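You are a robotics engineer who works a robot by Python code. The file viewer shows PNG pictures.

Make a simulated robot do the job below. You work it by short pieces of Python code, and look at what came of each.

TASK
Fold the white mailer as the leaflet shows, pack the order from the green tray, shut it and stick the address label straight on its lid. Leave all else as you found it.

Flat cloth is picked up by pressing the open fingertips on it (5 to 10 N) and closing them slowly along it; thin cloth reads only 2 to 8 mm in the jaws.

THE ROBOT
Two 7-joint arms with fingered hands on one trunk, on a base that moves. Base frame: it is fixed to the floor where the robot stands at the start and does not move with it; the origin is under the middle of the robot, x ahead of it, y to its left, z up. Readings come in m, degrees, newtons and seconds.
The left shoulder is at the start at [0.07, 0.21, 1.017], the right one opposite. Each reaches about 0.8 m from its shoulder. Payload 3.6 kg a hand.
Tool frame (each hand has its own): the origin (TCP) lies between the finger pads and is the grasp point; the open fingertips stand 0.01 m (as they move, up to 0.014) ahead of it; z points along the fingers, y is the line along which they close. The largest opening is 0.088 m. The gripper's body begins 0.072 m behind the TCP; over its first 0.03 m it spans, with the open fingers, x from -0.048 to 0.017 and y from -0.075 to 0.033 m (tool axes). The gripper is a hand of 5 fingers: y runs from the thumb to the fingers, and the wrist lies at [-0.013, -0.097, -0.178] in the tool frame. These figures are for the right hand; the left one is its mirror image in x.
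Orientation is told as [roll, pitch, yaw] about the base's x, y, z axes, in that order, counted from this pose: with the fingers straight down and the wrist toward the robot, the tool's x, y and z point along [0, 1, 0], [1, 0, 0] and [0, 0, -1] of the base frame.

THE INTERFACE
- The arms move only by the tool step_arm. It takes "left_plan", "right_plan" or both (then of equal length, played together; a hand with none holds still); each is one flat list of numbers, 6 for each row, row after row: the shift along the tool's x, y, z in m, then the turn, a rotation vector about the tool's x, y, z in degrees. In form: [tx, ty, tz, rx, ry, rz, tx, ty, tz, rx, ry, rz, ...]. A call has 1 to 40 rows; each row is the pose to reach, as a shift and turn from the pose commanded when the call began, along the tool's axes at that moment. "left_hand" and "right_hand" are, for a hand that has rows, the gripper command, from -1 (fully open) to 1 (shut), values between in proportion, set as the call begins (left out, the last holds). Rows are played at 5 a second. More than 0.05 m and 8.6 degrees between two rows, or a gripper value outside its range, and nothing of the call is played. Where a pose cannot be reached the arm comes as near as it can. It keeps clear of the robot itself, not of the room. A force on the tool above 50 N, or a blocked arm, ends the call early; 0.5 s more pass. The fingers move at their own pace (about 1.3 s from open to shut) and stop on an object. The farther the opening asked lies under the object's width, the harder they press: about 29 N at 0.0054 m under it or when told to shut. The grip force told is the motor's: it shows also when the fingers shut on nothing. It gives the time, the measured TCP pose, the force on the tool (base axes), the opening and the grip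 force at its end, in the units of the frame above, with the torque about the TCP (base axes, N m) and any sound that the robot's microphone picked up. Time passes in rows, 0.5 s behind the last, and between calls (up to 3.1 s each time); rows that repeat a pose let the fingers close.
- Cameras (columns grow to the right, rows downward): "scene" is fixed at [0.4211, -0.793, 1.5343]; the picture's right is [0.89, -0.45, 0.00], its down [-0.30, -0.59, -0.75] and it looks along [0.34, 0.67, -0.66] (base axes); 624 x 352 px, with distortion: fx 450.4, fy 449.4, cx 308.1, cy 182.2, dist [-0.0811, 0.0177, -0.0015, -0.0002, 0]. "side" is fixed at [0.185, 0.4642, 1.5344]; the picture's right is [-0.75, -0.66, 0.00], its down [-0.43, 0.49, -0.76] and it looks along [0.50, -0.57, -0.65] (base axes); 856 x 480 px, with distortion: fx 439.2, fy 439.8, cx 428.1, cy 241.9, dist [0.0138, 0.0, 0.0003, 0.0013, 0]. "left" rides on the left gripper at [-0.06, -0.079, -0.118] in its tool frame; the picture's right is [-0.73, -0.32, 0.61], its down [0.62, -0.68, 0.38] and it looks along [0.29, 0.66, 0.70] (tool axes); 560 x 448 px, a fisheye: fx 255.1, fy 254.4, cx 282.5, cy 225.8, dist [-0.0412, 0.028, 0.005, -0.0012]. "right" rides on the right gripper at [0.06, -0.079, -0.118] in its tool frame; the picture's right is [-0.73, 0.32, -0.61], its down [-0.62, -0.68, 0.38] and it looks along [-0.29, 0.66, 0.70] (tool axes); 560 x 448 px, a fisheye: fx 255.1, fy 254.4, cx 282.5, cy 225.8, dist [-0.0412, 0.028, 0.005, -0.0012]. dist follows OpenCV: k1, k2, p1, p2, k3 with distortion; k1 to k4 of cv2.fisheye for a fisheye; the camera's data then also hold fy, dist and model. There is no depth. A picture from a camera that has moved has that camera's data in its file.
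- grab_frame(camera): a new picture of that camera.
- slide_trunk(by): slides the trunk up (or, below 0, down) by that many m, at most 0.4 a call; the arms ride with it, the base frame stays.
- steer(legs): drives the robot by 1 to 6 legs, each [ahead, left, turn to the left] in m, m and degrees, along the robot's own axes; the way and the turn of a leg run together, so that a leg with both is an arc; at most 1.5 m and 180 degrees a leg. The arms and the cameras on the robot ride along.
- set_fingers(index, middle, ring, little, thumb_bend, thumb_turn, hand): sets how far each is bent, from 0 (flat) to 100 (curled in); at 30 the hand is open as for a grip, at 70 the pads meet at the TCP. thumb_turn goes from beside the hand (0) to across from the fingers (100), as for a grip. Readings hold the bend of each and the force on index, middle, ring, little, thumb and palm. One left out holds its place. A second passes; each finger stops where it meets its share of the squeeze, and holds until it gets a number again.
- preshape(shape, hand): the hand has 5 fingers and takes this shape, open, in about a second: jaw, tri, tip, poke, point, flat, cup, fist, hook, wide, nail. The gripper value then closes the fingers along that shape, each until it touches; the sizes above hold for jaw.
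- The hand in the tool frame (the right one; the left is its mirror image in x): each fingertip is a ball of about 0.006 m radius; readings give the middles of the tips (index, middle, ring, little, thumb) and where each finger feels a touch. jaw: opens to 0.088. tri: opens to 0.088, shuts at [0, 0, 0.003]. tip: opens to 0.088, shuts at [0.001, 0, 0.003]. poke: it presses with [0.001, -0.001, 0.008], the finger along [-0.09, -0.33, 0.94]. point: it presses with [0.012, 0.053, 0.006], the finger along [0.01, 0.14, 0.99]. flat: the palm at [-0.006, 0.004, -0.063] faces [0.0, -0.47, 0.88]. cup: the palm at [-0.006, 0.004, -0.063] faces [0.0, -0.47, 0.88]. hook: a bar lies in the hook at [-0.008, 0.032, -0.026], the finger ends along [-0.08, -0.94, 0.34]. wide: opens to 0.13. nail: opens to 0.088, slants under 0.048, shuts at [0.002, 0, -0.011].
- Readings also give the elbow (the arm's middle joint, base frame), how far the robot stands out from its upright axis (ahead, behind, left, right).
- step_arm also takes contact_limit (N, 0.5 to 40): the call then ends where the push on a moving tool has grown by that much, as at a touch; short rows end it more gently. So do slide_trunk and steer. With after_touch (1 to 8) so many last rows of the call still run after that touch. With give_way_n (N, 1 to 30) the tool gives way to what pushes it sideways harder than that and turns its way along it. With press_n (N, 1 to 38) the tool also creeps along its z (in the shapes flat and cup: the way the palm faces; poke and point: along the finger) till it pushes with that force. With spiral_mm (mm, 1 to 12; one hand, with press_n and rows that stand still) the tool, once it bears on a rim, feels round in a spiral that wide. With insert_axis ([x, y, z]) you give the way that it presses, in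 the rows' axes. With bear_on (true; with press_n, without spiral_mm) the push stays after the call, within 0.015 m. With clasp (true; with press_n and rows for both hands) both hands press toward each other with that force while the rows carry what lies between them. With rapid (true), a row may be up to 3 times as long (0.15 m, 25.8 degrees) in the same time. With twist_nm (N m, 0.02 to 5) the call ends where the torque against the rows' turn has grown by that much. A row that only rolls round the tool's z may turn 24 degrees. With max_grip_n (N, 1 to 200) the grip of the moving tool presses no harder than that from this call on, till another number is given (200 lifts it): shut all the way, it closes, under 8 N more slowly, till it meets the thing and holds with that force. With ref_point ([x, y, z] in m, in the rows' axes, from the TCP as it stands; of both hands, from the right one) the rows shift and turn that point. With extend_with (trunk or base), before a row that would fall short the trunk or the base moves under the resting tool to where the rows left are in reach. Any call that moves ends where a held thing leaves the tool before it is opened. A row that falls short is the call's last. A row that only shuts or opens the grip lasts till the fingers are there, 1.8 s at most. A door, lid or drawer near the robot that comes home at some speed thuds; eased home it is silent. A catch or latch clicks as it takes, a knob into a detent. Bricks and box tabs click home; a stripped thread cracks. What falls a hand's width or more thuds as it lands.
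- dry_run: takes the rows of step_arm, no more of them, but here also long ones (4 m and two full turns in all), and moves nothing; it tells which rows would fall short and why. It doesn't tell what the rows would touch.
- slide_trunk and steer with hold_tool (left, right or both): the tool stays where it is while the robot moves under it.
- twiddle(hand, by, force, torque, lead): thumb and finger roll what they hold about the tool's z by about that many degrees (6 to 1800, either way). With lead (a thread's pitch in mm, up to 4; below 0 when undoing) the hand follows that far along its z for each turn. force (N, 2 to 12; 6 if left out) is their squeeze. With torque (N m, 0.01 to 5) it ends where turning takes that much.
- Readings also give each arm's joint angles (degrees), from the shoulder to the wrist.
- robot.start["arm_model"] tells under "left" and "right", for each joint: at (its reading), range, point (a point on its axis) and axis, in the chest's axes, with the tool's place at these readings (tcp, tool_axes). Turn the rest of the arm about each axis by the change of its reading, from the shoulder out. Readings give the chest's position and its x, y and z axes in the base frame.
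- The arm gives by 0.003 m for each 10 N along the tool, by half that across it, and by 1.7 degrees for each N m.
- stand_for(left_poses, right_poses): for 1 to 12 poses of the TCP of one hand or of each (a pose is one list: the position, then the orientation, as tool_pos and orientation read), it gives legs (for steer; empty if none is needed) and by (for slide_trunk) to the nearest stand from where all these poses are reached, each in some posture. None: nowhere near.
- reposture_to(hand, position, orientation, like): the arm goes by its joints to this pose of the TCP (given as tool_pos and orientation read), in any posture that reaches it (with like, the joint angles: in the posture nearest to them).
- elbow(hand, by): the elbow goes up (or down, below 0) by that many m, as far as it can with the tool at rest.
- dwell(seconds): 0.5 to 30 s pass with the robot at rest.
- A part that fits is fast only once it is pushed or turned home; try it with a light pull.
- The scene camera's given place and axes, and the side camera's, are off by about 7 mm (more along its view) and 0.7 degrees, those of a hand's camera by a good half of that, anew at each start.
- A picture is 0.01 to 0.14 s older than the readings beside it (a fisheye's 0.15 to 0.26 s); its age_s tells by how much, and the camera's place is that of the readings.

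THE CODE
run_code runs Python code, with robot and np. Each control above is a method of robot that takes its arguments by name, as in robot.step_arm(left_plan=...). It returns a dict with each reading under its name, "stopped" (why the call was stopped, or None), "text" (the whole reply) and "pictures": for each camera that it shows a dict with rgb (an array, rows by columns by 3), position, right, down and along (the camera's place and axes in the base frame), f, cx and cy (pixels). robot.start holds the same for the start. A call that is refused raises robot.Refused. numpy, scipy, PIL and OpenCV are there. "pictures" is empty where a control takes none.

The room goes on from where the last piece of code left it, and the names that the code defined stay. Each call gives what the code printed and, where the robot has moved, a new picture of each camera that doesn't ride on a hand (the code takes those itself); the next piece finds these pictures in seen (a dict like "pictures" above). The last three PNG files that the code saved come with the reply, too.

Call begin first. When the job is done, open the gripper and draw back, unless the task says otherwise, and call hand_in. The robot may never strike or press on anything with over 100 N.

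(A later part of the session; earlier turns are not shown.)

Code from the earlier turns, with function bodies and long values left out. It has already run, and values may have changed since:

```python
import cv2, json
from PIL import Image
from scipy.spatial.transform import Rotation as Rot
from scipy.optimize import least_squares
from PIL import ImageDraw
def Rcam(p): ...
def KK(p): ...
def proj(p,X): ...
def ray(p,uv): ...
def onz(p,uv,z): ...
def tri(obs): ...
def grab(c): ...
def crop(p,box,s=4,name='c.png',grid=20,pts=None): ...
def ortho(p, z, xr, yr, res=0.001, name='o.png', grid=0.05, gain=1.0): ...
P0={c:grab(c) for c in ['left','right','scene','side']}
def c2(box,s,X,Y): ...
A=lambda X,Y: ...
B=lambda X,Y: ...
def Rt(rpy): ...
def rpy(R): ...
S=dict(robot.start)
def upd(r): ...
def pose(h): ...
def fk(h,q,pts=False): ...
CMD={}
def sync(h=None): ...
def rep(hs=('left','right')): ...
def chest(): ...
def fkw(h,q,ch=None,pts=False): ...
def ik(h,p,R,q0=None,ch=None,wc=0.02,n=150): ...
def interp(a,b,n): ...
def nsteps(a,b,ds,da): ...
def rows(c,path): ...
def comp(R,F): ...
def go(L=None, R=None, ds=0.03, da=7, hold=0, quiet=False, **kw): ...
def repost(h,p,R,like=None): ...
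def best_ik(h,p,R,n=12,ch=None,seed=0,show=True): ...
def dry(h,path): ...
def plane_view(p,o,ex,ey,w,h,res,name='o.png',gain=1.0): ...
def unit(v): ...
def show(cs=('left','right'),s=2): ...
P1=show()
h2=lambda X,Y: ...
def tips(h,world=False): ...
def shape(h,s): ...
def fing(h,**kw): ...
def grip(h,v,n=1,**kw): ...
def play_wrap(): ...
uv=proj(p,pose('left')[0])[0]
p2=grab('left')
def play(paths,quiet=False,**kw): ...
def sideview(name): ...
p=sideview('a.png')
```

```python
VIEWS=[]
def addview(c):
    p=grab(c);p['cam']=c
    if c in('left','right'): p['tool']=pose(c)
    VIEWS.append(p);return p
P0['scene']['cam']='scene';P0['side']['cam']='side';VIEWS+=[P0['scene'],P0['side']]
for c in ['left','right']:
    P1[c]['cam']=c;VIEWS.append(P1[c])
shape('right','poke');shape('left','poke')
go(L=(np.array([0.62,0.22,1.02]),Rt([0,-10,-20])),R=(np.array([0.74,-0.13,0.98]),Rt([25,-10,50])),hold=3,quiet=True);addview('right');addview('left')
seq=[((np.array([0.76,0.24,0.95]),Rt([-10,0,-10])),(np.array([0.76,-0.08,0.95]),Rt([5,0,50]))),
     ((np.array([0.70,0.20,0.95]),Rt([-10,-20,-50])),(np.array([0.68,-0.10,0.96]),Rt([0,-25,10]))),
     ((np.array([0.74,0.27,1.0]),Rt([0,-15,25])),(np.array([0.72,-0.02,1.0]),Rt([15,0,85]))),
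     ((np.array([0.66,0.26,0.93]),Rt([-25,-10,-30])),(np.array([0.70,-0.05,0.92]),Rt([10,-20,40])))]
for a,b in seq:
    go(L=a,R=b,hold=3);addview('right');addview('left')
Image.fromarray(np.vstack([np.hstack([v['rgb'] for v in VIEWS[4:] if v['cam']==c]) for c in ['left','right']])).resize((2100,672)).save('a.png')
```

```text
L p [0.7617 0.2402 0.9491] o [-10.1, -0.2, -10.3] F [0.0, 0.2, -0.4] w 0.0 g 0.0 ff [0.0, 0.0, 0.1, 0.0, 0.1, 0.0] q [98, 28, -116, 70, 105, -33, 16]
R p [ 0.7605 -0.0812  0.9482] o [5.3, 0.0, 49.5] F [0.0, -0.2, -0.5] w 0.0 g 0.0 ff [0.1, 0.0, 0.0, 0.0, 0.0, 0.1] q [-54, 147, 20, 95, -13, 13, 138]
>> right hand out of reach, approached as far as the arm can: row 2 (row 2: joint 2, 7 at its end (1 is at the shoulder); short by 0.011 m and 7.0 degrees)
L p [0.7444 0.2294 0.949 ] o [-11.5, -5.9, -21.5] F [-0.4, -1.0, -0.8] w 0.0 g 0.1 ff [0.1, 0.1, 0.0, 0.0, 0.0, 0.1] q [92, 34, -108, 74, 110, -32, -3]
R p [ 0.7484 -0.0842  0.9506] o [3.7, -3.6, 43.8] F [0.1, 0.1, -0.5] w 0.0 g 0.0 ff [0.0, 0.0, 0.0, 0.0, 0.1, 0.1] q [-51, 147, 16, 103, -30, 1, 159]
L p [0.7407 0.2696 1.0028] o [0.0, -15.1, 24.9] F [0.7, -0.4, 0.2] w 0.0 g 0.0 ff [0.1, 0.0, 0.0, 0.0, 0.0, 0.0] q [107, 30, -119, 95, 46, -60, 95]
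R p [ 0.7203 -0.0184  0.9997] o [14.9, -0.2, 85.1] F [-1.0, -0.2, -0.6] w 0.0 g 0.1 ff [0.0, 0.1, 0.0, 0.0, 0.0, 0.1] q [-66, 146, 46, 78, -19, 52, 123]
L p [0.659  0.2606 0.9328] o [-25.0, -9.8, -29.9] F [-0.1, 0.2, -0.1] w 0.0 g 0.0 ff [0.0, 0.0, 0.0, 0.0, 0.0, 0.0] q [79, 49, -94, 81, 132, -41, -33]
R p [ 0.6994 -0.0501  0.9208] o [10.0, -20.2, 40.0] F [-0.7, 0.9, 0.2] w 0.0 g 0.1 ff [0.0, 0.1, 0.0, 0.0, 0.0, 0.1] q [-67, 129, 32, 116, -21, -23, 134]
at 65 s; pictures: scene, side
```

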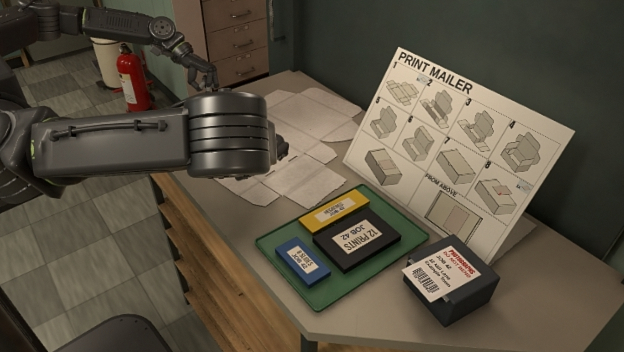

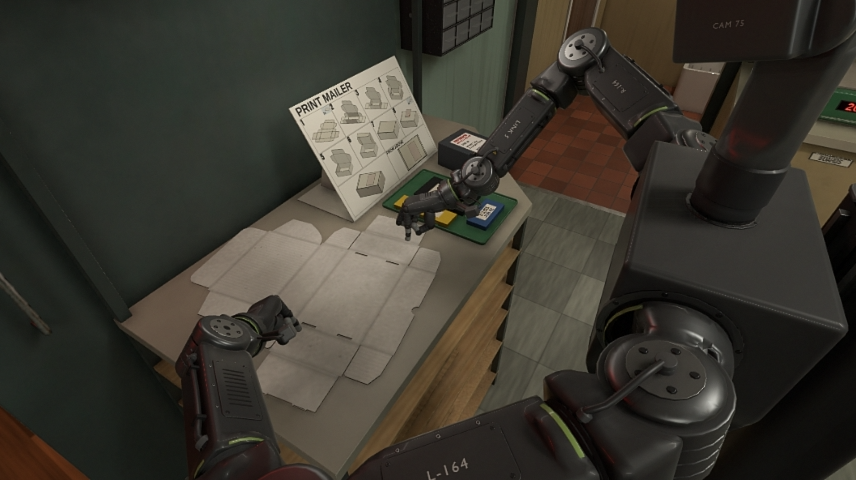

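```python
import pickle
o2=lambda c,r:np.array([1.12-r*0.0006,0.42-c*0.0006,0.854])
FP={'sLF':(402,795),'sLB':(355,676),'sRF':(733,665),'sRB':(686,544),'notch':(628,878),'iLF':(196,925),'iLB':(116,723),'iRF':(978,620),'iRB':(898,410),
'eRF':(896,754),'eRB':(745,369),'eLB':(195,591),'wL':(142,378),'wR':(640,177),'cLF':(416,856),'cRF':(763,717),'cLB':(330,625),'cRB':(672,485),'hL':(300,516),'hR':(620,384),'tR':(530,170),'gR':(872,672),'gL':(315,893),'gRB':(775,443)}
ref=P1['right']
X0={k:onz(ref,proj(ref,o2(*v))[0],0.851) for k,v in FP.items()}
def patch(p,X,hw,res=0.0005):
    a=np.arange(-hw,hw+1)*res;Aa,Bb=np.meshgrid(a,a,indexing='ij')
    uv=proj(p,X+np.c_[Aa.ravel(),Bb.ravel(),0*Aa.ravel()]).astype(np.float32)
    g=cv2.cvtColor(p['rgb'],cv2.COLOR_RGB2GRAY).astype(np.float32)
    return cv2.remap(g,uv[:,0].reshape(Aa.shape),uv[:,1].reshape(Aa.shape),cv2.INTER_CUBIC)
def match(ref,p,X,sr=36,hw=36):
    T=cv2.GaussianBlur(patch(ref,X,hw),(0,0),2.0);I=cv2.GaussianBlur(patch(p,X,hw+sr),(0,0),1.5)
    m=cv2.matchTemplate(I,T,cv2.TM_CCOEFF_NORMED);i,j=np.unravel_index(m.argmax(),m.shape)
    if i in(0,2*sr) or j in(0,2*sr): return None,0
    di=(m[i-1,j]-m[i+1,j])/(2*(m[i-1,j]-2*m[i,j]+m[i+1,j]));dj=(m[i,j-1]-m[i,j+1])/(2*(m[i,j-1]-2*m[i,j]+m[i,j+1]))
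    return proj(p,X+np.array([i+di-sr,j+dj-sr,0])*0.0005)[0],m[i,j]
OBS=[]
for vi,v in enumerate(VIEWS):
    n=0
    for k,X in X0.items():
        uv=proj(v,X)[0];H,W=v['rgb'].shape[:2]
        if not(10<uv[0]<W-10 and 10<uv[1]<H-10): continue
        uv,sc=match(ref,v,X,sr=50 if vi<2 else 30)
        if sc>0.85: OBS.append((vi,k,uv));n+=1
    print(vi,v['cam'],n)
cams=['left','right','scene','side'];keys=list(X0)
def corr(p,d):
    q=dict(p);R=Rcam(p);R2=Rot.from_rotvec(d[:3]).as_matrix()@R
    q['right'],q['down'],q['along']=R2;q['position']=np.array(p['position'])+R.T@d[3:6];return q
def resid(x):
    D=x[:24].reshape(4,6);Xs=x[24:24+3*len(keys)].reshape(-1,3);V=x[24+3*len(keys):].reshape(-1,6)
    r=[];cv=[corr(v,D[cams.index(v['cam'])]+V[i]) for i,v in enumerate(VIEWS)]
    for vi in range(len(VIEWS)):
        ob=[o for o in OBS if o[0]==vi]
        if ob: r.append(((proj(cv[vi],Xs[[keys.index(o[1]) for o in ob]])-np.array([o[2] for o in ob]))/0.4).ravel())
    r.append((D/np.array([[.006]*3+[.003]*3]*2+[[.012]*3+[.008]*3]*2)).ravel());r.append((V/np.array([.002]*3+[.001]*3)).ravel())
    r.append(((Xs-np.array([X0[k] for k in keys]))/0.05).ravel())
    return np.concatenate(r)
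x0=np.r_[np.zeros(24),np.array([X0[k] for k in keys]).ravel(),np.zeros(6*len(VIEWS))]
sol=least_squares(resid,x0,loss='soft_l1',x_scale=0.002,max_nfev=40)
D=sol.x[:24].reshape(4,6);print(D);XB=dict(zip(keys,sol.x[24:24+3*len(keys)].reshape(-1,3)))
for k in keys: print(k,XB[k],sum(o[1]==k for o in OBS))
print(np.median(np.abs(sol.fun[:2*len(OBS)]))*0.4);print(sol.x[24+3*len(keys):].reshape(-1,6))
```

```text
0 scene 21
1 side 22
2 left 20
3 right 24
4 right 19
5 left 19
6 right 19
7 left 12
8 right 22
9 left 16
10 right 15
11 left 9
12 right 15
13 left 16
[[-0.004  -0.0121  0.0017 -0.001   0.0008 -0.0054]
 [-0.002   0.0005 -0.0117 -0.0006  0.0013 -0.0042]
 [-0.0043 -0.0053  0.0077  0.0008 -0.0036 -0.    ]
 [ 0.0019 -0.0006  0.0109  0.0008  0.0017  0.0024]]
sLF [0.6409 0.184  0.8542] 13
sLB [0.7138 0.2123 0.8542] 13
sRF [ 0.7178 -0.0194  0.8542] 13
sRB [0.7911 0.0086 0.8542] 11
notch [0.5896 0.0452 0.8546] 11
iLF [0.5645 0.2838 0.8695] 2
iLB [0.6859 0.3603 0.8544] 11
iRF [ 0.7438 -0.167   0.8537] 11
iRB [ 0.8683 -0.1207  0.8565] 2
eRF [ 0.6633 -0.1173  0.8548] 11
eRB [ 0.8966 -0.0265  0.8544] 11
eLB [0.7665 0.31   0.8547] 11
wL [0.8959 0.3408 0.8552] 9
wR [1.0098 0.0362 0.8546] 9
cLF [0.6035 0.1761 0.8537] 12
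cRF [ 0.6868 -0.0371  0.8536] 11
cLB [0.7451 0.2277 0.8538] 13
cRB [0.8275 0.0175 0.8537] 11
hL [0.8116 0.2462 0.8537] 9
hR [0.8882 0.0485 0.854 ] 12
tR [1.0177 0.1018 0.8544] 11
gR [ 0.7131 -0.1034  0.8545] 12
gL [0.5812 0.238  0.8542] 11
gRB [ 0.8521 -0.0454  0.8541] 9
0.09027134477773302
[[-0.0001 -0.0001  0.0002  0.     -0.0001 -0.    ]
 [ 0.0001 -0.      0.0002  0.      0.      0.    ]
 [ 0.0006  0.0002 -0.0002 -0.      0.0003  0.0003]
 [ 0.0003 -0.0003  0.0008 -0.0003  0.0001  0.0002]
 [ 0.0004  0.0015 -0.0008 -0.0002  0.0001 -0.    ]
 [-0.0002 -0.0003  0.0007  0.0005 -0.      0.0001]
 [-0.0018  0.0007  0.0007 -0.      0.0003  0.0006]
 [-0.0009 -0.      0.0004 -0.0007  0.0001 -0.0002]
 [-0.0008 -0.0001 -0.0002  0.0002 -0.0014 -0.0004]
 [-0.     -0.0002  0.0009  0.0005 -0.0002  0.0006]
 [ 0.0009 -0.0011 -0.0001 -0.0001  0.001   0.0001]
 [-0.0002 -0.0012 -0.0004  0.0001 -0.0001 -0.0003]
 [ 0.0004 -0.0004 -0.0012  0.0003 -0.0003 -0.0011]
 [ 0.0002  0.0008 -0.0013 -0.0006 -0.0001 -0.0008]]
at 65 s; pictures: none, as the robot has not moved
```

```python
DC=dict(zip(cams,D))
def grab(c):
    p=corr(robot.grab_frame(camera=c)['pictures'][c],DC[c]);p['cam']=c;return p
CV=[corr(v,DC[v['cam']]) for v in VIEWS]
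ctr=np.mean([XB[k] for k in('sLF','sLB','sRF','sRB')],0);uu=unit(XB['sRF']+XB['sRB']-XB['sLF']-XB['sLB']);BY=np.degrees(np.arctan2(uu[0],-uu[1]));print(ctr,BY)
BOX={'c':ctr[:2].copy(),'yaw':BY}
ZT=0.852
def Bax():
    a=np.radians(BOX['yaw']);return np.array([np.sin(a),-np.cos(a),0]),np.array([np.cos(a),np.sin(a),0])
def W(u,v,h=0):
    U,V=Bax();return np.r_[BOX['c'],ZT]+u*U+v*V+np.array([0,0,h])
def Binv(X):
    U,V=Bax();d=np.array(X)-np.r_[BOX['c'],ZT];return np.stack([d@U,d@V,d[...,2]],-1)
def borth(p,h=0.002,ur=(-0.28,0.28),vr=(-0.17,0.38),res=0.0005,name='o.png',gain=1.3,grid=0.02):
    U,V=Bax();I=plane_view(p,W(ur[0],vr[1],h),U,-V,ur[1]-ur[0],vr[1]-vr[0],res,None,gain);d=ImageDraw.Draw(I)
    if grid:
        for u in np.arange(np.ceil(ur[0]/grid)*grid,ur[1],grid):
            c=(u-ur[0])/res;d.line([c,0,c,8],fill=(255,255,0));d.text((c-8,10),'%d'%round(u*1000),fill=(255,255,0))
            for v in np.arange(np.ceil(vr[0]/grid)*grid,vr[1],grid):
                r=(vr[1]-v)/res;d.ellipse([c-.7,r-.7,c+.7,r+.7],fill=(255,0,0))
        for v in np.arange(np.ceil(vr[0]/grid)*grid,vr[1],grid):
            r=(vr[1]-v)/res;d.line([0,r,8,r],fill=(255,255,0));d.text((10,r-5),'%d'%round(v*1000),fill=(255,255,0))
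    if name:I.save(name)
    return I
for k in keys: print(k,np.round(Binv(XB[k])*1000,1))
st=np.array([np.array(borth(v,name=None,grid=0)) for v in CV if v['cam']=='right']).astype(float)
borth(CV[3],name='a.png');borth(CV[12],name='b.png',ur=(0,0.28),vr=(-0.16,0.16),res=0.0003)
```

```text
[0.7159 0.0964 0.8542] 20.74129303372469
sLF [-108.5  -39.1    2.2]
sLB [-109.2   39.1    2.2]
sRF [108.9 -39.2   2.2]
sRB [108.7  39.2   2.2]
notch [   3.1 -136.2    2.6]
iLF [-228.9  -75.2   17.5]
iLB [-257.5   65.4    2.4]
iRF [256.2 -67.2   1.7]
iRB [257.   65.6   4.5]
eRF [ 181.2 -124.8    2.8]
eRB [179.  125.5   2.4]
eLB [-181.8  123.     2.7]
wL [-164.8  254.9    3.2]
wR [160.4 253.5   2.6]
cLF [-114.4  -76.9    1.7]
cRF [114.6 -74.5   1.6]
cLB [-112.5   73.8    1.8]
cRB [113.3  76.4   1.7]
hL [-106.2  142.6    1.7]
hR [105.8 144.2   2. ]
tR [101.8 284.2   2.4]
gR [185.8 -73.4   2.5]
gL [-180.1  -75.8    2.2]
gRB [180.8  77.2   2.1]
at 65 s; pictures: a.png, b.png
```

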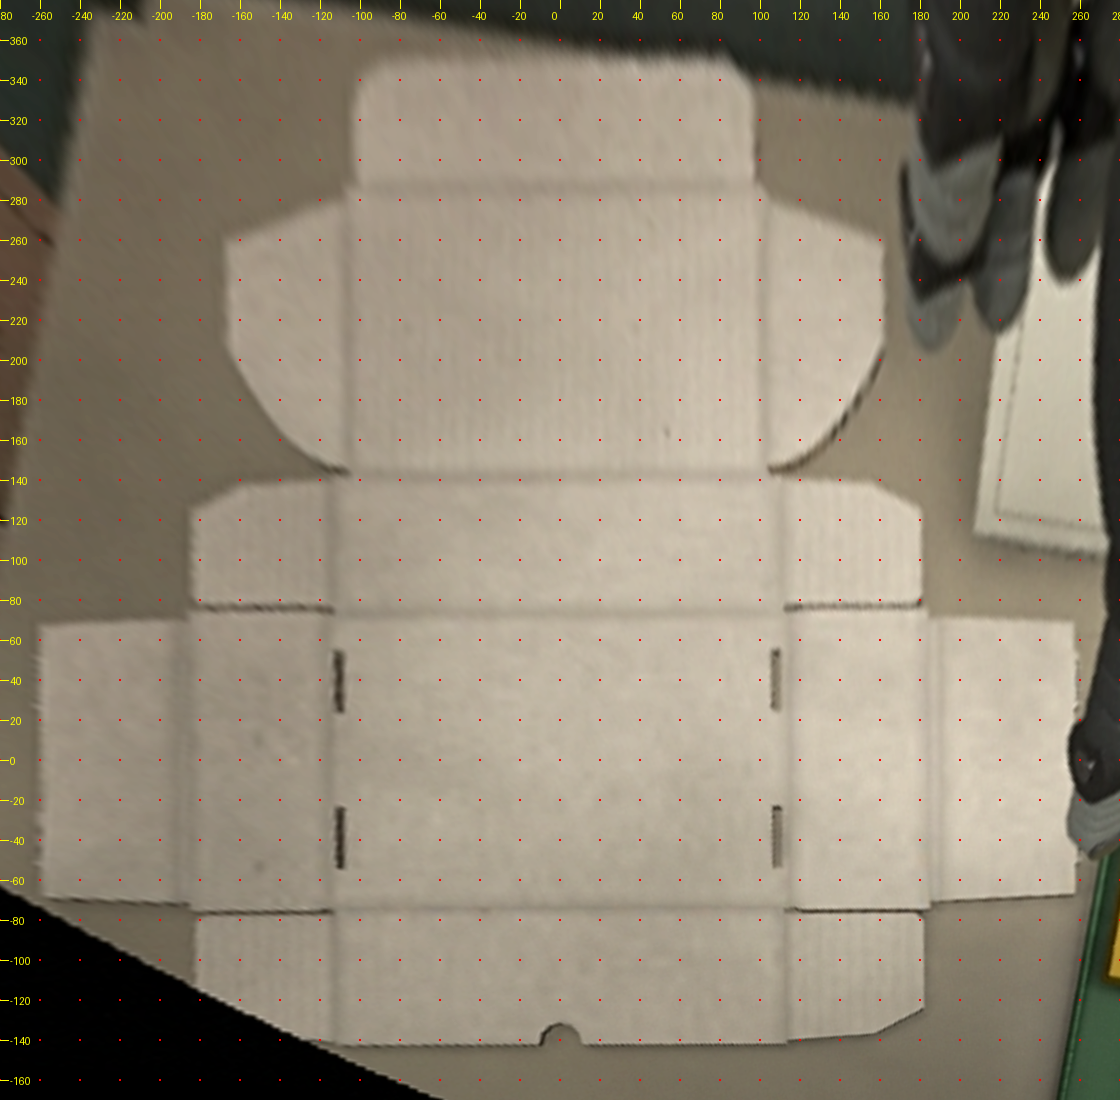

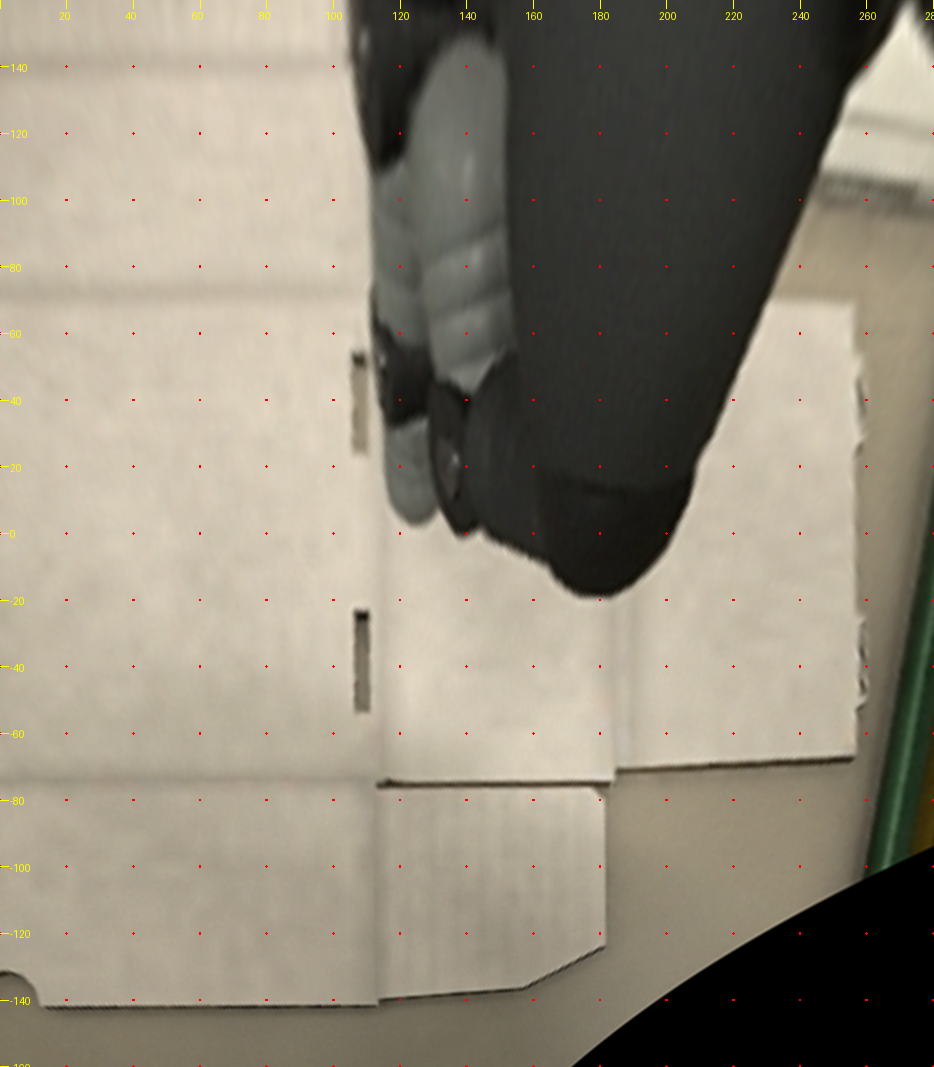

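```python
def Rb(yaw=0,pitch=0,roll=0):
    # hand orientation rel. to box: yaw about vertical (+ = fingers side turned left); pitch>0: z tilts toward tool +y (fingers point forward); roll>0: z tilts toward tool +x
    R=Rt([0,0,BOX['yaw']+yaw])
    return R@Rot.from_rotvec([0,roll,0],degrees=True).as_matrix()@Rot.from_rotvec([-pitch,0,0],degrees=True).as_matrix()
print(Rb(0,20)[:,2],Rb(0,0,20)[:,2])
for yaw in(-90,-60,-40):
    print(yaw);best_ik('left',W(-0.04,0.02,0.01),Rb(yaw),n=6)
for a in [(0,0),(0,15),(30,10),(60,0),(90,0)]:
    print(a);best_ik('right',W(0.05,-0.115,0.0),Rb(*a),n=6)
```

```text
[ 0.3199  0.1211 -0.9397] [-0.1211  0.3199 -0.9397]
-90
left 0.7 [ 78.  17. -98.  55. -61.  51. 120.] [0.4313 0.3268 1.1195]
left 0.7 [ 77.  17. -96.  55. -62.  52. 120.] [0.4307 0.3269 1.1172]
left 0.74 [ 69.  16. -77.  55.  99. -60. -56.] [0.4213 0.3221 1.0814]
left 0.75 [ 68.  16. -76.  55.  99. -60. -56.] [0.421  0.3217 1.0803]
-60
left 0.58 [ 68.  23. -82.  74.  75. -47.  -6.] [0.4016 0.3553 1.0815]
left 0.59 [ 68.  23. -81.  74.  74. -47.  -6.] [0.4008 0.3546 1.0786]
left 0.62 [ 65.  23. -77.  74.  71. -50.  -7.] [0.3977 0.3516 1.0677]
left 0.65 [ 62.  22. -72.  74.  69. -52.  -8.] [0.3947 0.3478 1.0573]
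-40
left 0.61 [ 69.  24. -86.  81.  54. -50.  30.] [0.4012 0.3577 1.0843]
left 0.63 [ 68.  24. -83.  81.  53. -51.  29.] [0.3992 0.3565 1.078 ]
left 0.64 [ 66.  24. -81.  81.  52. -52.  28.] [0.3974 0.3552 1.0722]
left 0.65 [ 65.  23. -80.  81.  51. -53.  27.] [0.396  0.3541 1.0678]
(0, 0)
right 0.89 [  72.   40. -101.  118.   29.  -72.   87.] [ 0.5514 -0.32    1.1038]
right 0.9 [  71.   40. -100.  118.   29.  -73.   87.] [ 0.5503 -0.3208  1.101 ]
right 0.9 [ 70.  40. -99. 118.  28. -73.  86.] [ 0.549  -0.3215  1.0981]
right 0.91 [ 67.  40. -95. 118.  28. -74.  84.] [ 0.5446 -0.3239  1.088 ]
(0, 15)
right 0.87 [ -0.   8. -25. 123. -12. -71.  22.] [ 0.3053 -0.2365  0.8813]
right 0.88 [  0.   9. -26. 123. -11. -71.  23.] [ 0.3097 -0.2416  0.8822]
right 0.89 [  2.  12. -28. 123. -11. -72.  27.] [ 0.3214 -0.2544  0.8852]
right 0.93 [ 15.  29. -45. 123.  -6. -75.  49.] [ 0.3969 -0.3155  0.9231]
(30, 10)
right 0.65 [ 39.  48. -66. 119.  28. -51.  37.] [ 0.4761 -0.3781  1.0216]
right 0.65 [ 41.  49. -67. 119.  28. -50.  38.] [ 0.4784 -0.3786  1.025 ]
right 0.65 [ 45.  50. -72. 119.  27. -49.  42.] [ 0.4868 -0.3798  1.0375]
right 0.7 [ 26.  42. -49. 119.  30. -57.  24.] [ 0.4425 -0.3645  0.9771]
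(60, 0)
right 0.56 [ 61.  47. -83. 107.  72. -45.  -8.] [ 0.5243 -0.3595  1.0807]
right 0.6 [ 56.  47. -76. 107.  71. -49.  -9.] [ 0.517  -0.3593  1.0646]
right 0.64 [ 52.  46. -70. 107.  69. -52. -11.] [ 0.5099 -0.3579  1.05  ]
right 1.0 [ 108.   29. -147.  107.   75.   -3.   21.] [ 0.5699 -0.2735  1.2504]
(90, 0)
right 0.7 [ 63.  42. -81.  94.  99. -57. -54.] [ 0.5376 -0.3323  1.0792]
right 0.71 [ 63.  42. -81.  94.  99. -57. -54.] [ 0.5372 -0.3323  1.0783]
right 0.71 [ 62.  42. -80.  94.  98. -58. -54.] [ 0.5365 -0.3323  1.0764]
right 0.72 [ 75.  42. -97.  94. -71.  48. 124.] [ 0.5521 -0.3288  1.1189]
at 65 s; pictures: none, as the robot has not moved
```

```python
go(L=(W(-0.08,0.02,0.12),Rb(-60)),R=(W(0.12,-0.10,0.14),Rb(30,10)),quiet=True)
repost('right',W(0.10,-0.11,0.12),Rb(25,10),like=[50,50,-75,119,27,-49,42])
repost('left',W(-0.05,0.02,0.08),Rb(-70),like=[72,22,-88,68,85,-47,-20])
shape('left','tip');grip('left',-1);print(tips('left'))
go(L=(W(-0.04,0.025,0.025),Rb(-70)))
go(L=(W(-0.04,0.025,0.0),Rb(-70)),ds=0.002,contact_limit=2.5)
print(Binv(tips('left',True)))
```

```text
None
R p [ 0.6494 -0.0365  0.9724] o [0.1, -10.3, 45.8] F [-0.1, -0.4, -0.2] w 0.0 g 0.1 ff [0.0, 0.1, 0.1, 0.1, 0.0, 0.0] q [51, 58, -57, 130, 46, -62, 38]
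None
L p [0.7162 0.15   0.9318] o [-0.1, -0.1, -49.4] F [-0.3, 0.5, -0.2] w 0.0 g 0.0 ff [0.0, 0.0, 0.0, 0.1, 0.0, 0.1] q [75, 26, -80, 77, 88, -54, -19]
[[ 0.      0.0492  0.0022]
 [ 0.0067 -0.0033 -0.0388]
 [ 0.0212 -0.0061 -0.0458]
 [ 0.0317 -0.0068 -0.0523]
 [ 0.0002 -0.0497  0.001 ]]
L p [0.7258 0.1419 0.8786] o [0.0, 0.0, -49.3] F [0.0, 0.6, 0.6] w 0.0876 g 0.2 ff [0.0, 0.0, 0.0, 0.0, 0.0, 0.0] q [70, 22, -81, 70, 86, -50, -24]
>> stopped in row 12 (left hand): the force on the tool changed by as much as was asked; the commanded pose now lies on the row's line, as far along as the tool got
STOPPED stopped in row 12 (left hand): the force on the tool changed by as much as was asked; the commanded pose now lies on the row's line, as far along as the tool got
L p [0.7253 0.1435 0.8594] o [0.1, 0.1, -49.3] F [0.0, 0.3, 1.0] w 0.0881 g 0.0 ff [0.5, 0.1, 0.1, 0.0, 0.7, 0.0] q [68, 21, -81, 68, 86, -49, -26]
[[ 0.0055  0.0423  0.0051]
 [-0.046   0.0306  0.0462]
 [-0.0536  0.0433  0.0532]
 [-0.0578  0.0529  0.0598]
 [-0.0889  0.0081  0.0065]]
at 76 s; pictures: scene, side
```

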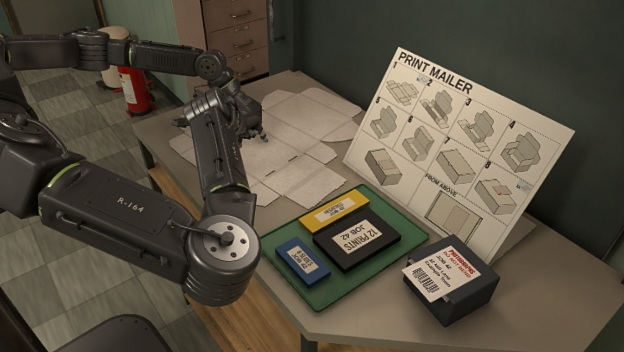

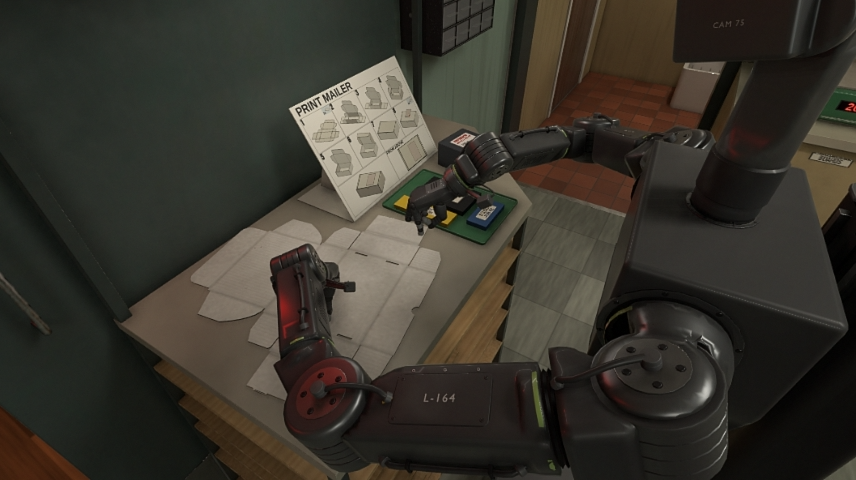

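```python
play({'left':[CMD['left']]*6},press_n=8,bear_on=True);print(Binv(tips('left',True))[[0,4]])
shape('right','nail');grip('right',0.0,2);print(tips('right'),S['right_bend'])
def at(h,local,X,R): return (np.array(X)-R@np.array(local),R)
TH=tips('right')[4].copy()
Rr=Rb(20,8)
go(R=at('right',TH,W(0.06,-0.165,0.03),Rr))
print(Binv(tips('right',True)))
go(R=at('right',TH,W(0.06,-0.165,-0.002),Rr),ds=0.002,contact_limit=2)
print(Binv(tips('right',True)));rep()
P=show()
```

```text
L p [0.7258 0.1432 0.8587] o [0.1, 0.0, -49.3] F [-0.2, -0.2, 8.5] w 0.0834 g 0.1 ff [3.5, 0.0, 0.0, 0.0, 5.3, 0.1] q [68, 21, -81, 67, 86, -49, -26]
[[ 0.0064  0.0428  0.0041]
 [-0.0884  0.0085  0.0057]]
[[ 0.0012  0.0276 -0.0095]
 [-0.0077 -0.003  -0.039 ]
 [-0.0202 -0.0057 -0.0464]
 [-0.0309 -0.0069 -0.0519]
 [-0.0009 -0.0281 -0.0101]] [57.0, 93.0, 95.0, 96.0, 38.0, 100.0]
R p [0.6044 0.0028 0.8769] o [-0.1, -8.0, 40.7] F [0.9, -0.4, -0.1] w 0.044 g 0.0 ff [0.0, 0.0, 0.1, 0.0, 0.0, 0.0] q [40, 47, -65, 128, 22, -66, 51]
[[ 0.038  -0.1134  0.0381]
 [ 0.0581 -0.1427  0.0631]
 [ 0.0711 -0.1419  0.0701]
 [ 0.0818 -0.1401  0.0754]
 [ 0.0588 -0.1646  0.031 ]]
>> stopped in row 16 (right hand): the force on the tool changed by as much as was asked; the commanded pose now lies on the row's line, as far along as the tool got
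STOPPED stopped in row 16 (right hand): the force on the tool changed by as much as was asked; the commanded pose now lies on the row's line, as far along as the tool got
R p [0.6031 0.0022 0.8487] o [-0.1, -8.0, 40.7] F [-0.7, 0.0, 0.6] w 0.0439 g 0.1 ff [0.1, 0.0, 0.0, 0.0, 0.2, 0.0] q [36, 47, -66, 125, 18, -63, 51]
[[ 0.0381 -0.1148  0.0099]
 [ 0.0582 -0.1441  0.0349]
 [ 0.0712 -0.1434  0.0419]
 [ 0.0819 -0.1415  0.0472]
 [ 0.0589 -0.166   0.0028]]
L p [0.727  0.1425 0.8608] o [0.1, -0.8, -49.2] F [1.6, -1.1, 7.3] w 0.072 g 0.0 ff [6.6, 0.0, 0.1, 0.0, 1.3, 0.0] q [68, 21, -80, 67, 86, -48, -26]
R p [0.6031 0.0022 0.8487] o [-0.1, -8.0, 40.7] F [-0.7, 0.0, 0.6] w 0.0439 g 0.1 ff [0.1, 0.0, 0.0, 0.0, 0.2, 0.0] q [36, 47, -66, 125, 18, -63, 51]
at 89 s; pictures: scene, side, left.png, right.png
```

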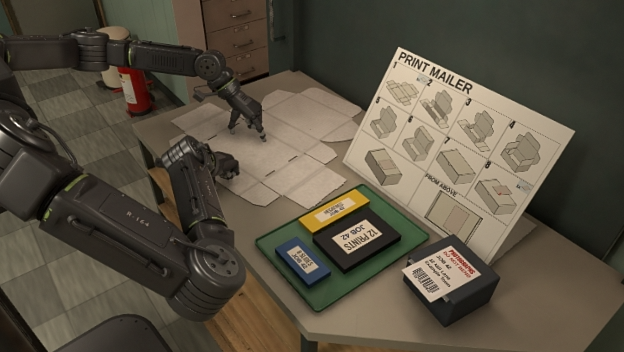

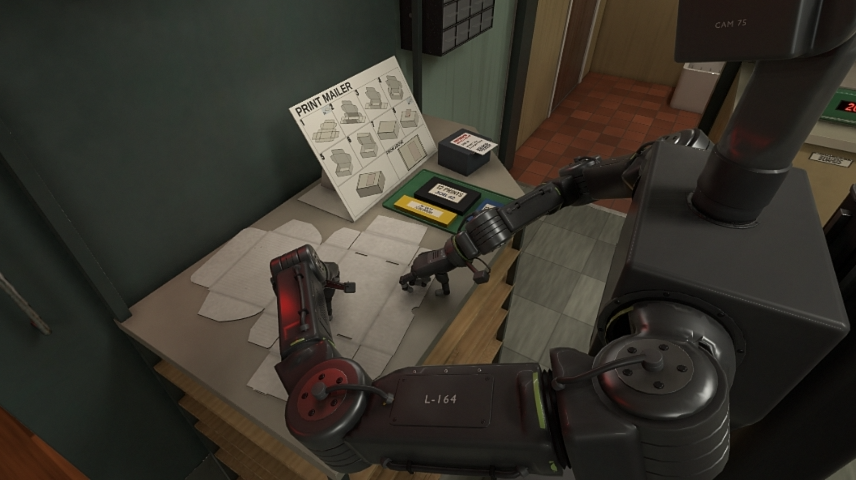

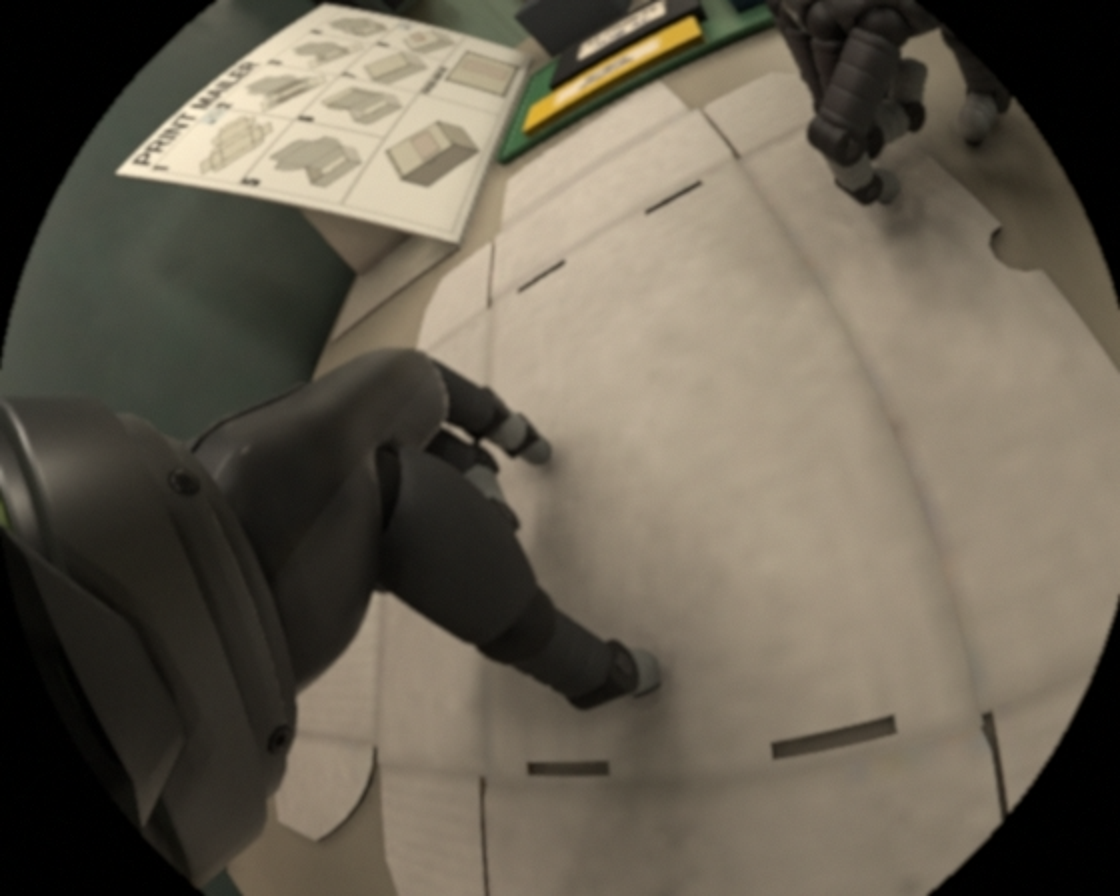

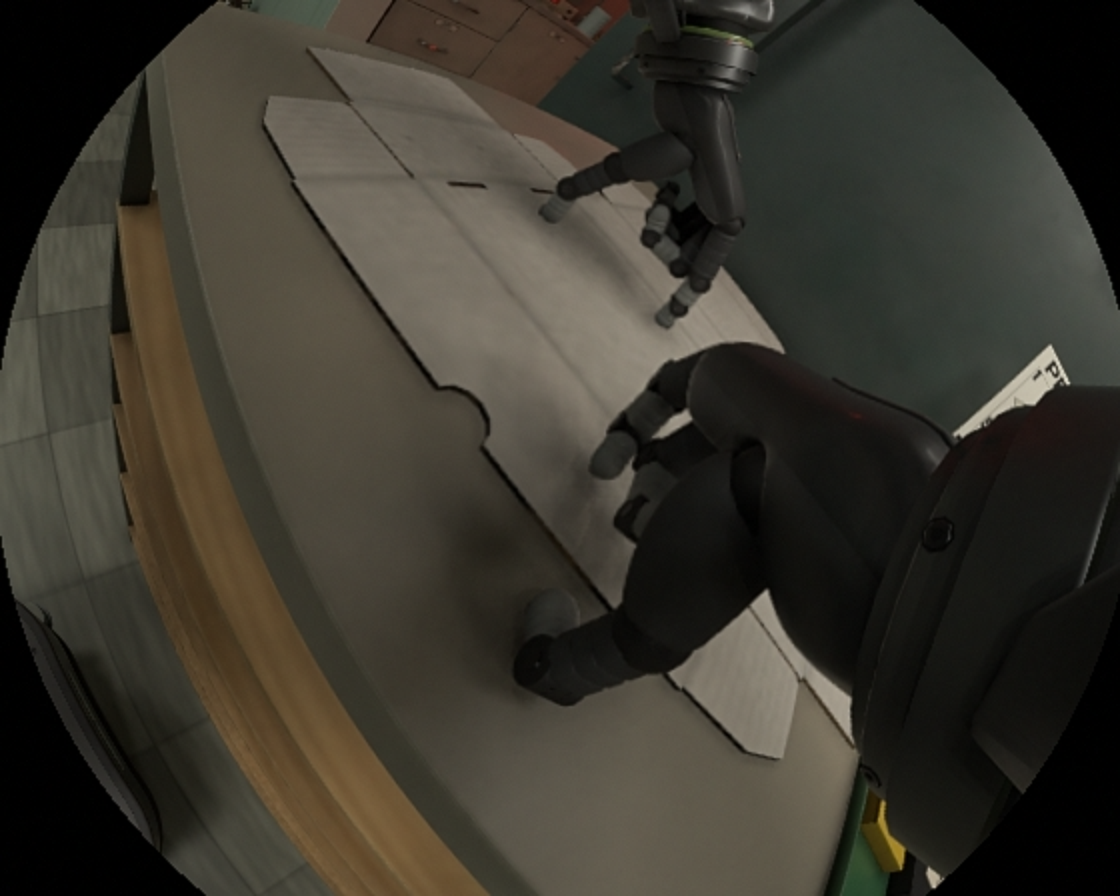

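```python
fing('right',index=3);print(tips('right'),S['right_bend'])
U,V=Bax();Z=np.array([0,0,1.])
def rel(h,du=0,dv=0,dz=0):
    U,V=Bax();return (CMD[h][0]+du*U+dv*V+dz*Z,CMD[h][1])
def Fb(h):
    U,V=Bax();F=np.array(S[h+'_ft_force']);return np.round([F@U,F@V,F[2]],1)
def st(h,i=(0,4)): print(h[0],'tips',np.round(Binv(tips(h,True))[list(i)]*1000,1).tolist(),'F',Fb(h),'ff',S[h+'_finger forces'],'bend',S[h+'_bend'])
go(R=rel('right',dz=-0.002),hold=3,quiet=True);st('right')
for k in range(6):
    r=go(R=rel('right',dv=0.004),ds=0.002,hold=2,quiet=True);st('right')
    if Fb('right')[1]<-4:break
st('left')
P=show(['right'])
```

```text
[[ 0.0089  0.0628 -0.0099]
 [-0.0077 -0.003  -0.039 ]
 [-0.0202 -0.0057 -0.0464]
 [-0.0309 -0.0069 -0.0519]
 [-0.0009 -0.0281 -0.0101]] [21.0, 93.0, 95.0, 96.0, 38.0, 100.0]
r tips [[15.3, -70.6, 26.0], [59.1, -166.6, 5.6]] F [-0.1  0.1  3.5] ff [0.0, 0.1, 0.1, 0.1, 3.1, 0.0] bend [4.0, 93.0, 95.0, 96.0, 38.0, 100.0]
r tips [[15.8, -66.7, 25.0], [58.4, -163.8, 5.4]] F [ 0.2 -2.5  3.8] ff [0.0, 0.0, 0.0, 0.1, 4.3, 0.0] bend [4.0, 93.0, 95.0, 96.0, 38.0, 100.0]
r tips [[13.6, -62.4, 25.0], [56.1, -159.5, 5.3]] F [-0.1 -1.9  3.9] ff [0.0, 0.0, 0.0, 0.1, 4.2, 0.0] bend [4.0, 93.0, 95.0, 96.0, 38.0, 100.0]
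r tips [[14.8, -60.0, 23.7], [57.5, -157.2, 4.4]] F [ 0.6 -1.3  3.7] ff [0.0, 0.0, 0.0, 0.1, 4.2, 0.0] bend [4.0, 93.0, 95.0, 96.0, 38.0, 100.0]
r tips [[14.2, -56.6, 23.2], [56.9, -153.8, 3.9]] F [ 0.1 -2.5  5.5] ff [0.1, 0.0, 0.0, 0.0, 6.0, 0.0] bend [4.0, 93.0, 95.0, 96.0, 38.0, 100.0]
r tips [[15.2, -51.1, 24.8], [57.7, -148.3, 5.5]] F [ 0.  -1.6  4.3] ff [0.1, 0.0, 0.0, 0.1, 4.0, 0.0] bend [4.0, 93.0, 95.0, 96.0, 38.0, 100.0]
r tips [[13.9, -49.6, 24.5], [57.6, -147.0, 4.2]] F [ 1.5 -6.3  6.1] ff [0.0, 0.0, 0.1, 0.0, 9.2, 0.0] bend [4.0, 93.0, 95.0, 96.0, 38.0, 100.0]
l tips [[0.1, 40.4, 5.5], [-87.1, 8.1, 6.0]] F [1.5 0.7 8.6] ff [7.1, 0.0, 0.1, 0.0, 0.7, 0.1] bend [37.0, 93.0, 95.0, 96.0, 29.0, 98.0]
at 104 s; pictures: scene, side, right.png
```

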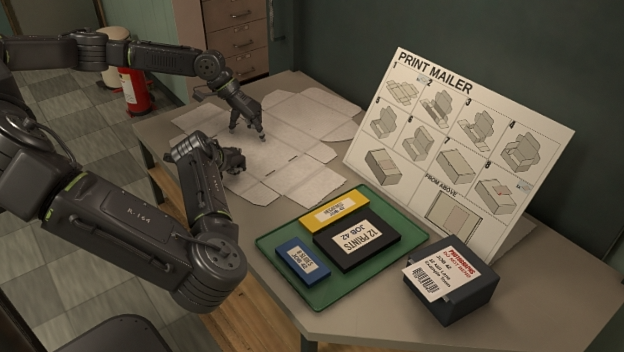

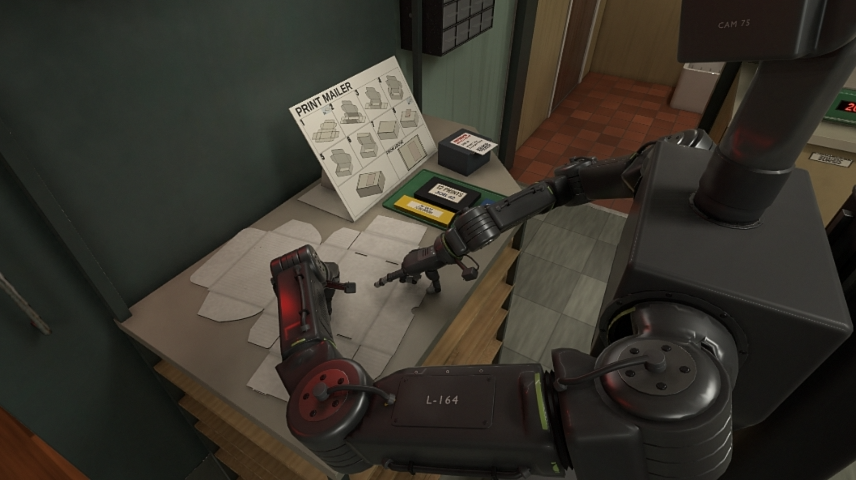

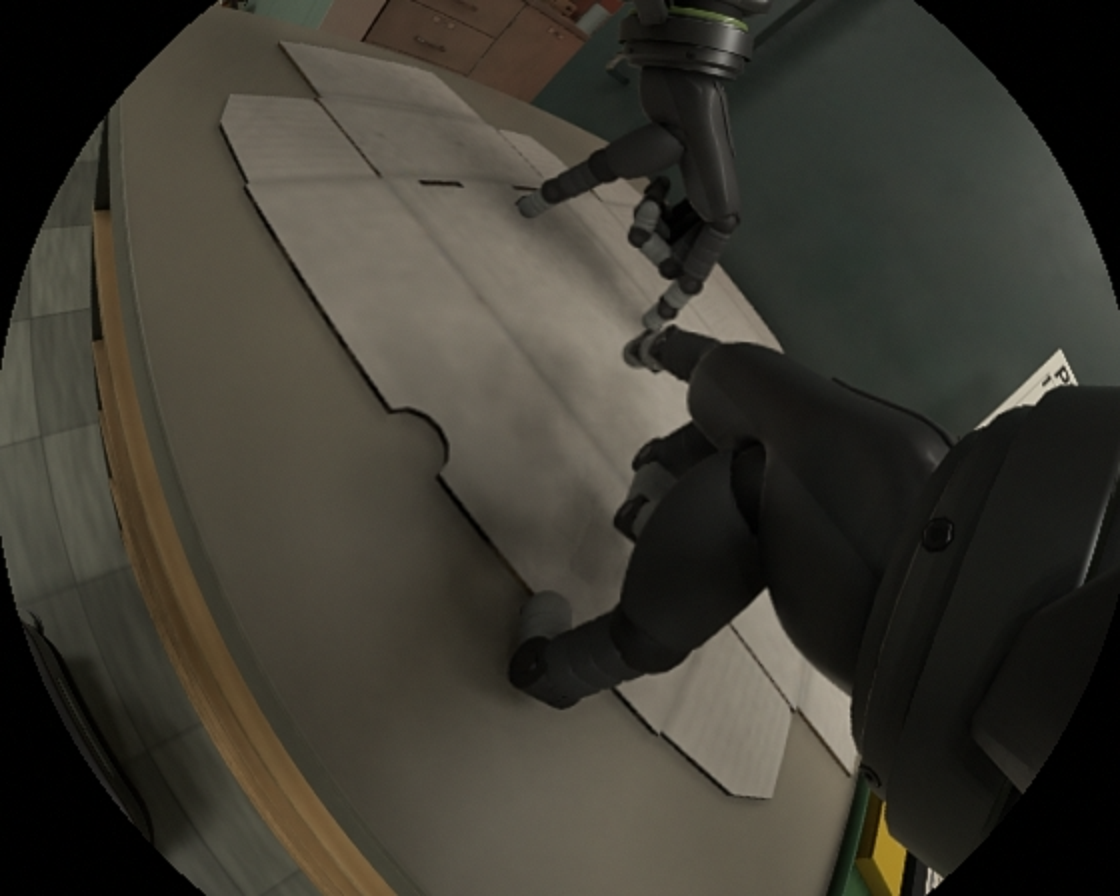

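```python
for dv,dz in [(0.0003,0.004),(0.0006,0.005),(0.0012,0.005)]:
    go(R=rel('right',dv=dv,dz=dz),ds=0.002,hold=2,quiet=True);st('right')
st('left')
P=show()
```

```text
r tips [[14.2, -47.0, 26.2], [58.0, -144.3, 5.2]] F [ 1.9 -3.8  0.1] ff [0.1, 0.0, 0.1, 0.0, 3.2, 0.1] bend [4.0, 93.0, 95.0, 96.0, 38.0, 100.0]
r tips [[14.7, -47.5, 31.5], [58.4, -144.7, 10.4]] F [ 0.3 -3.  -0.6] ff [0.0, 0.0, 0.0, 0.0, 2.7, 0.0] bend [4.0, 93.0, 95.0, 96.0, 38.0, 100.0]
r tips [[13.3, -45.2, 36.7], [57.7, -141.6, 15.5]] F [-0.3  0.   0. ] ff [0.0, 0.0, 0.1, 0.0, 0.0, 0.0] bend [4.0, 93.0, 95.0, 96.0, 38.0, 100.0]
l tips [[-2.4, 39.6, 5.7], [-87.7, 9.2, 7.7]] F [-0.9  0.4  8.4] ff [7.9, 0.0, 0.0, 0.0, 0.6, 0.1] bend [37.0, 93.0, 95.0, 96.0, 33.0, 97.0]
at 113 s; pictures: scene, side, left.png, right.png
```

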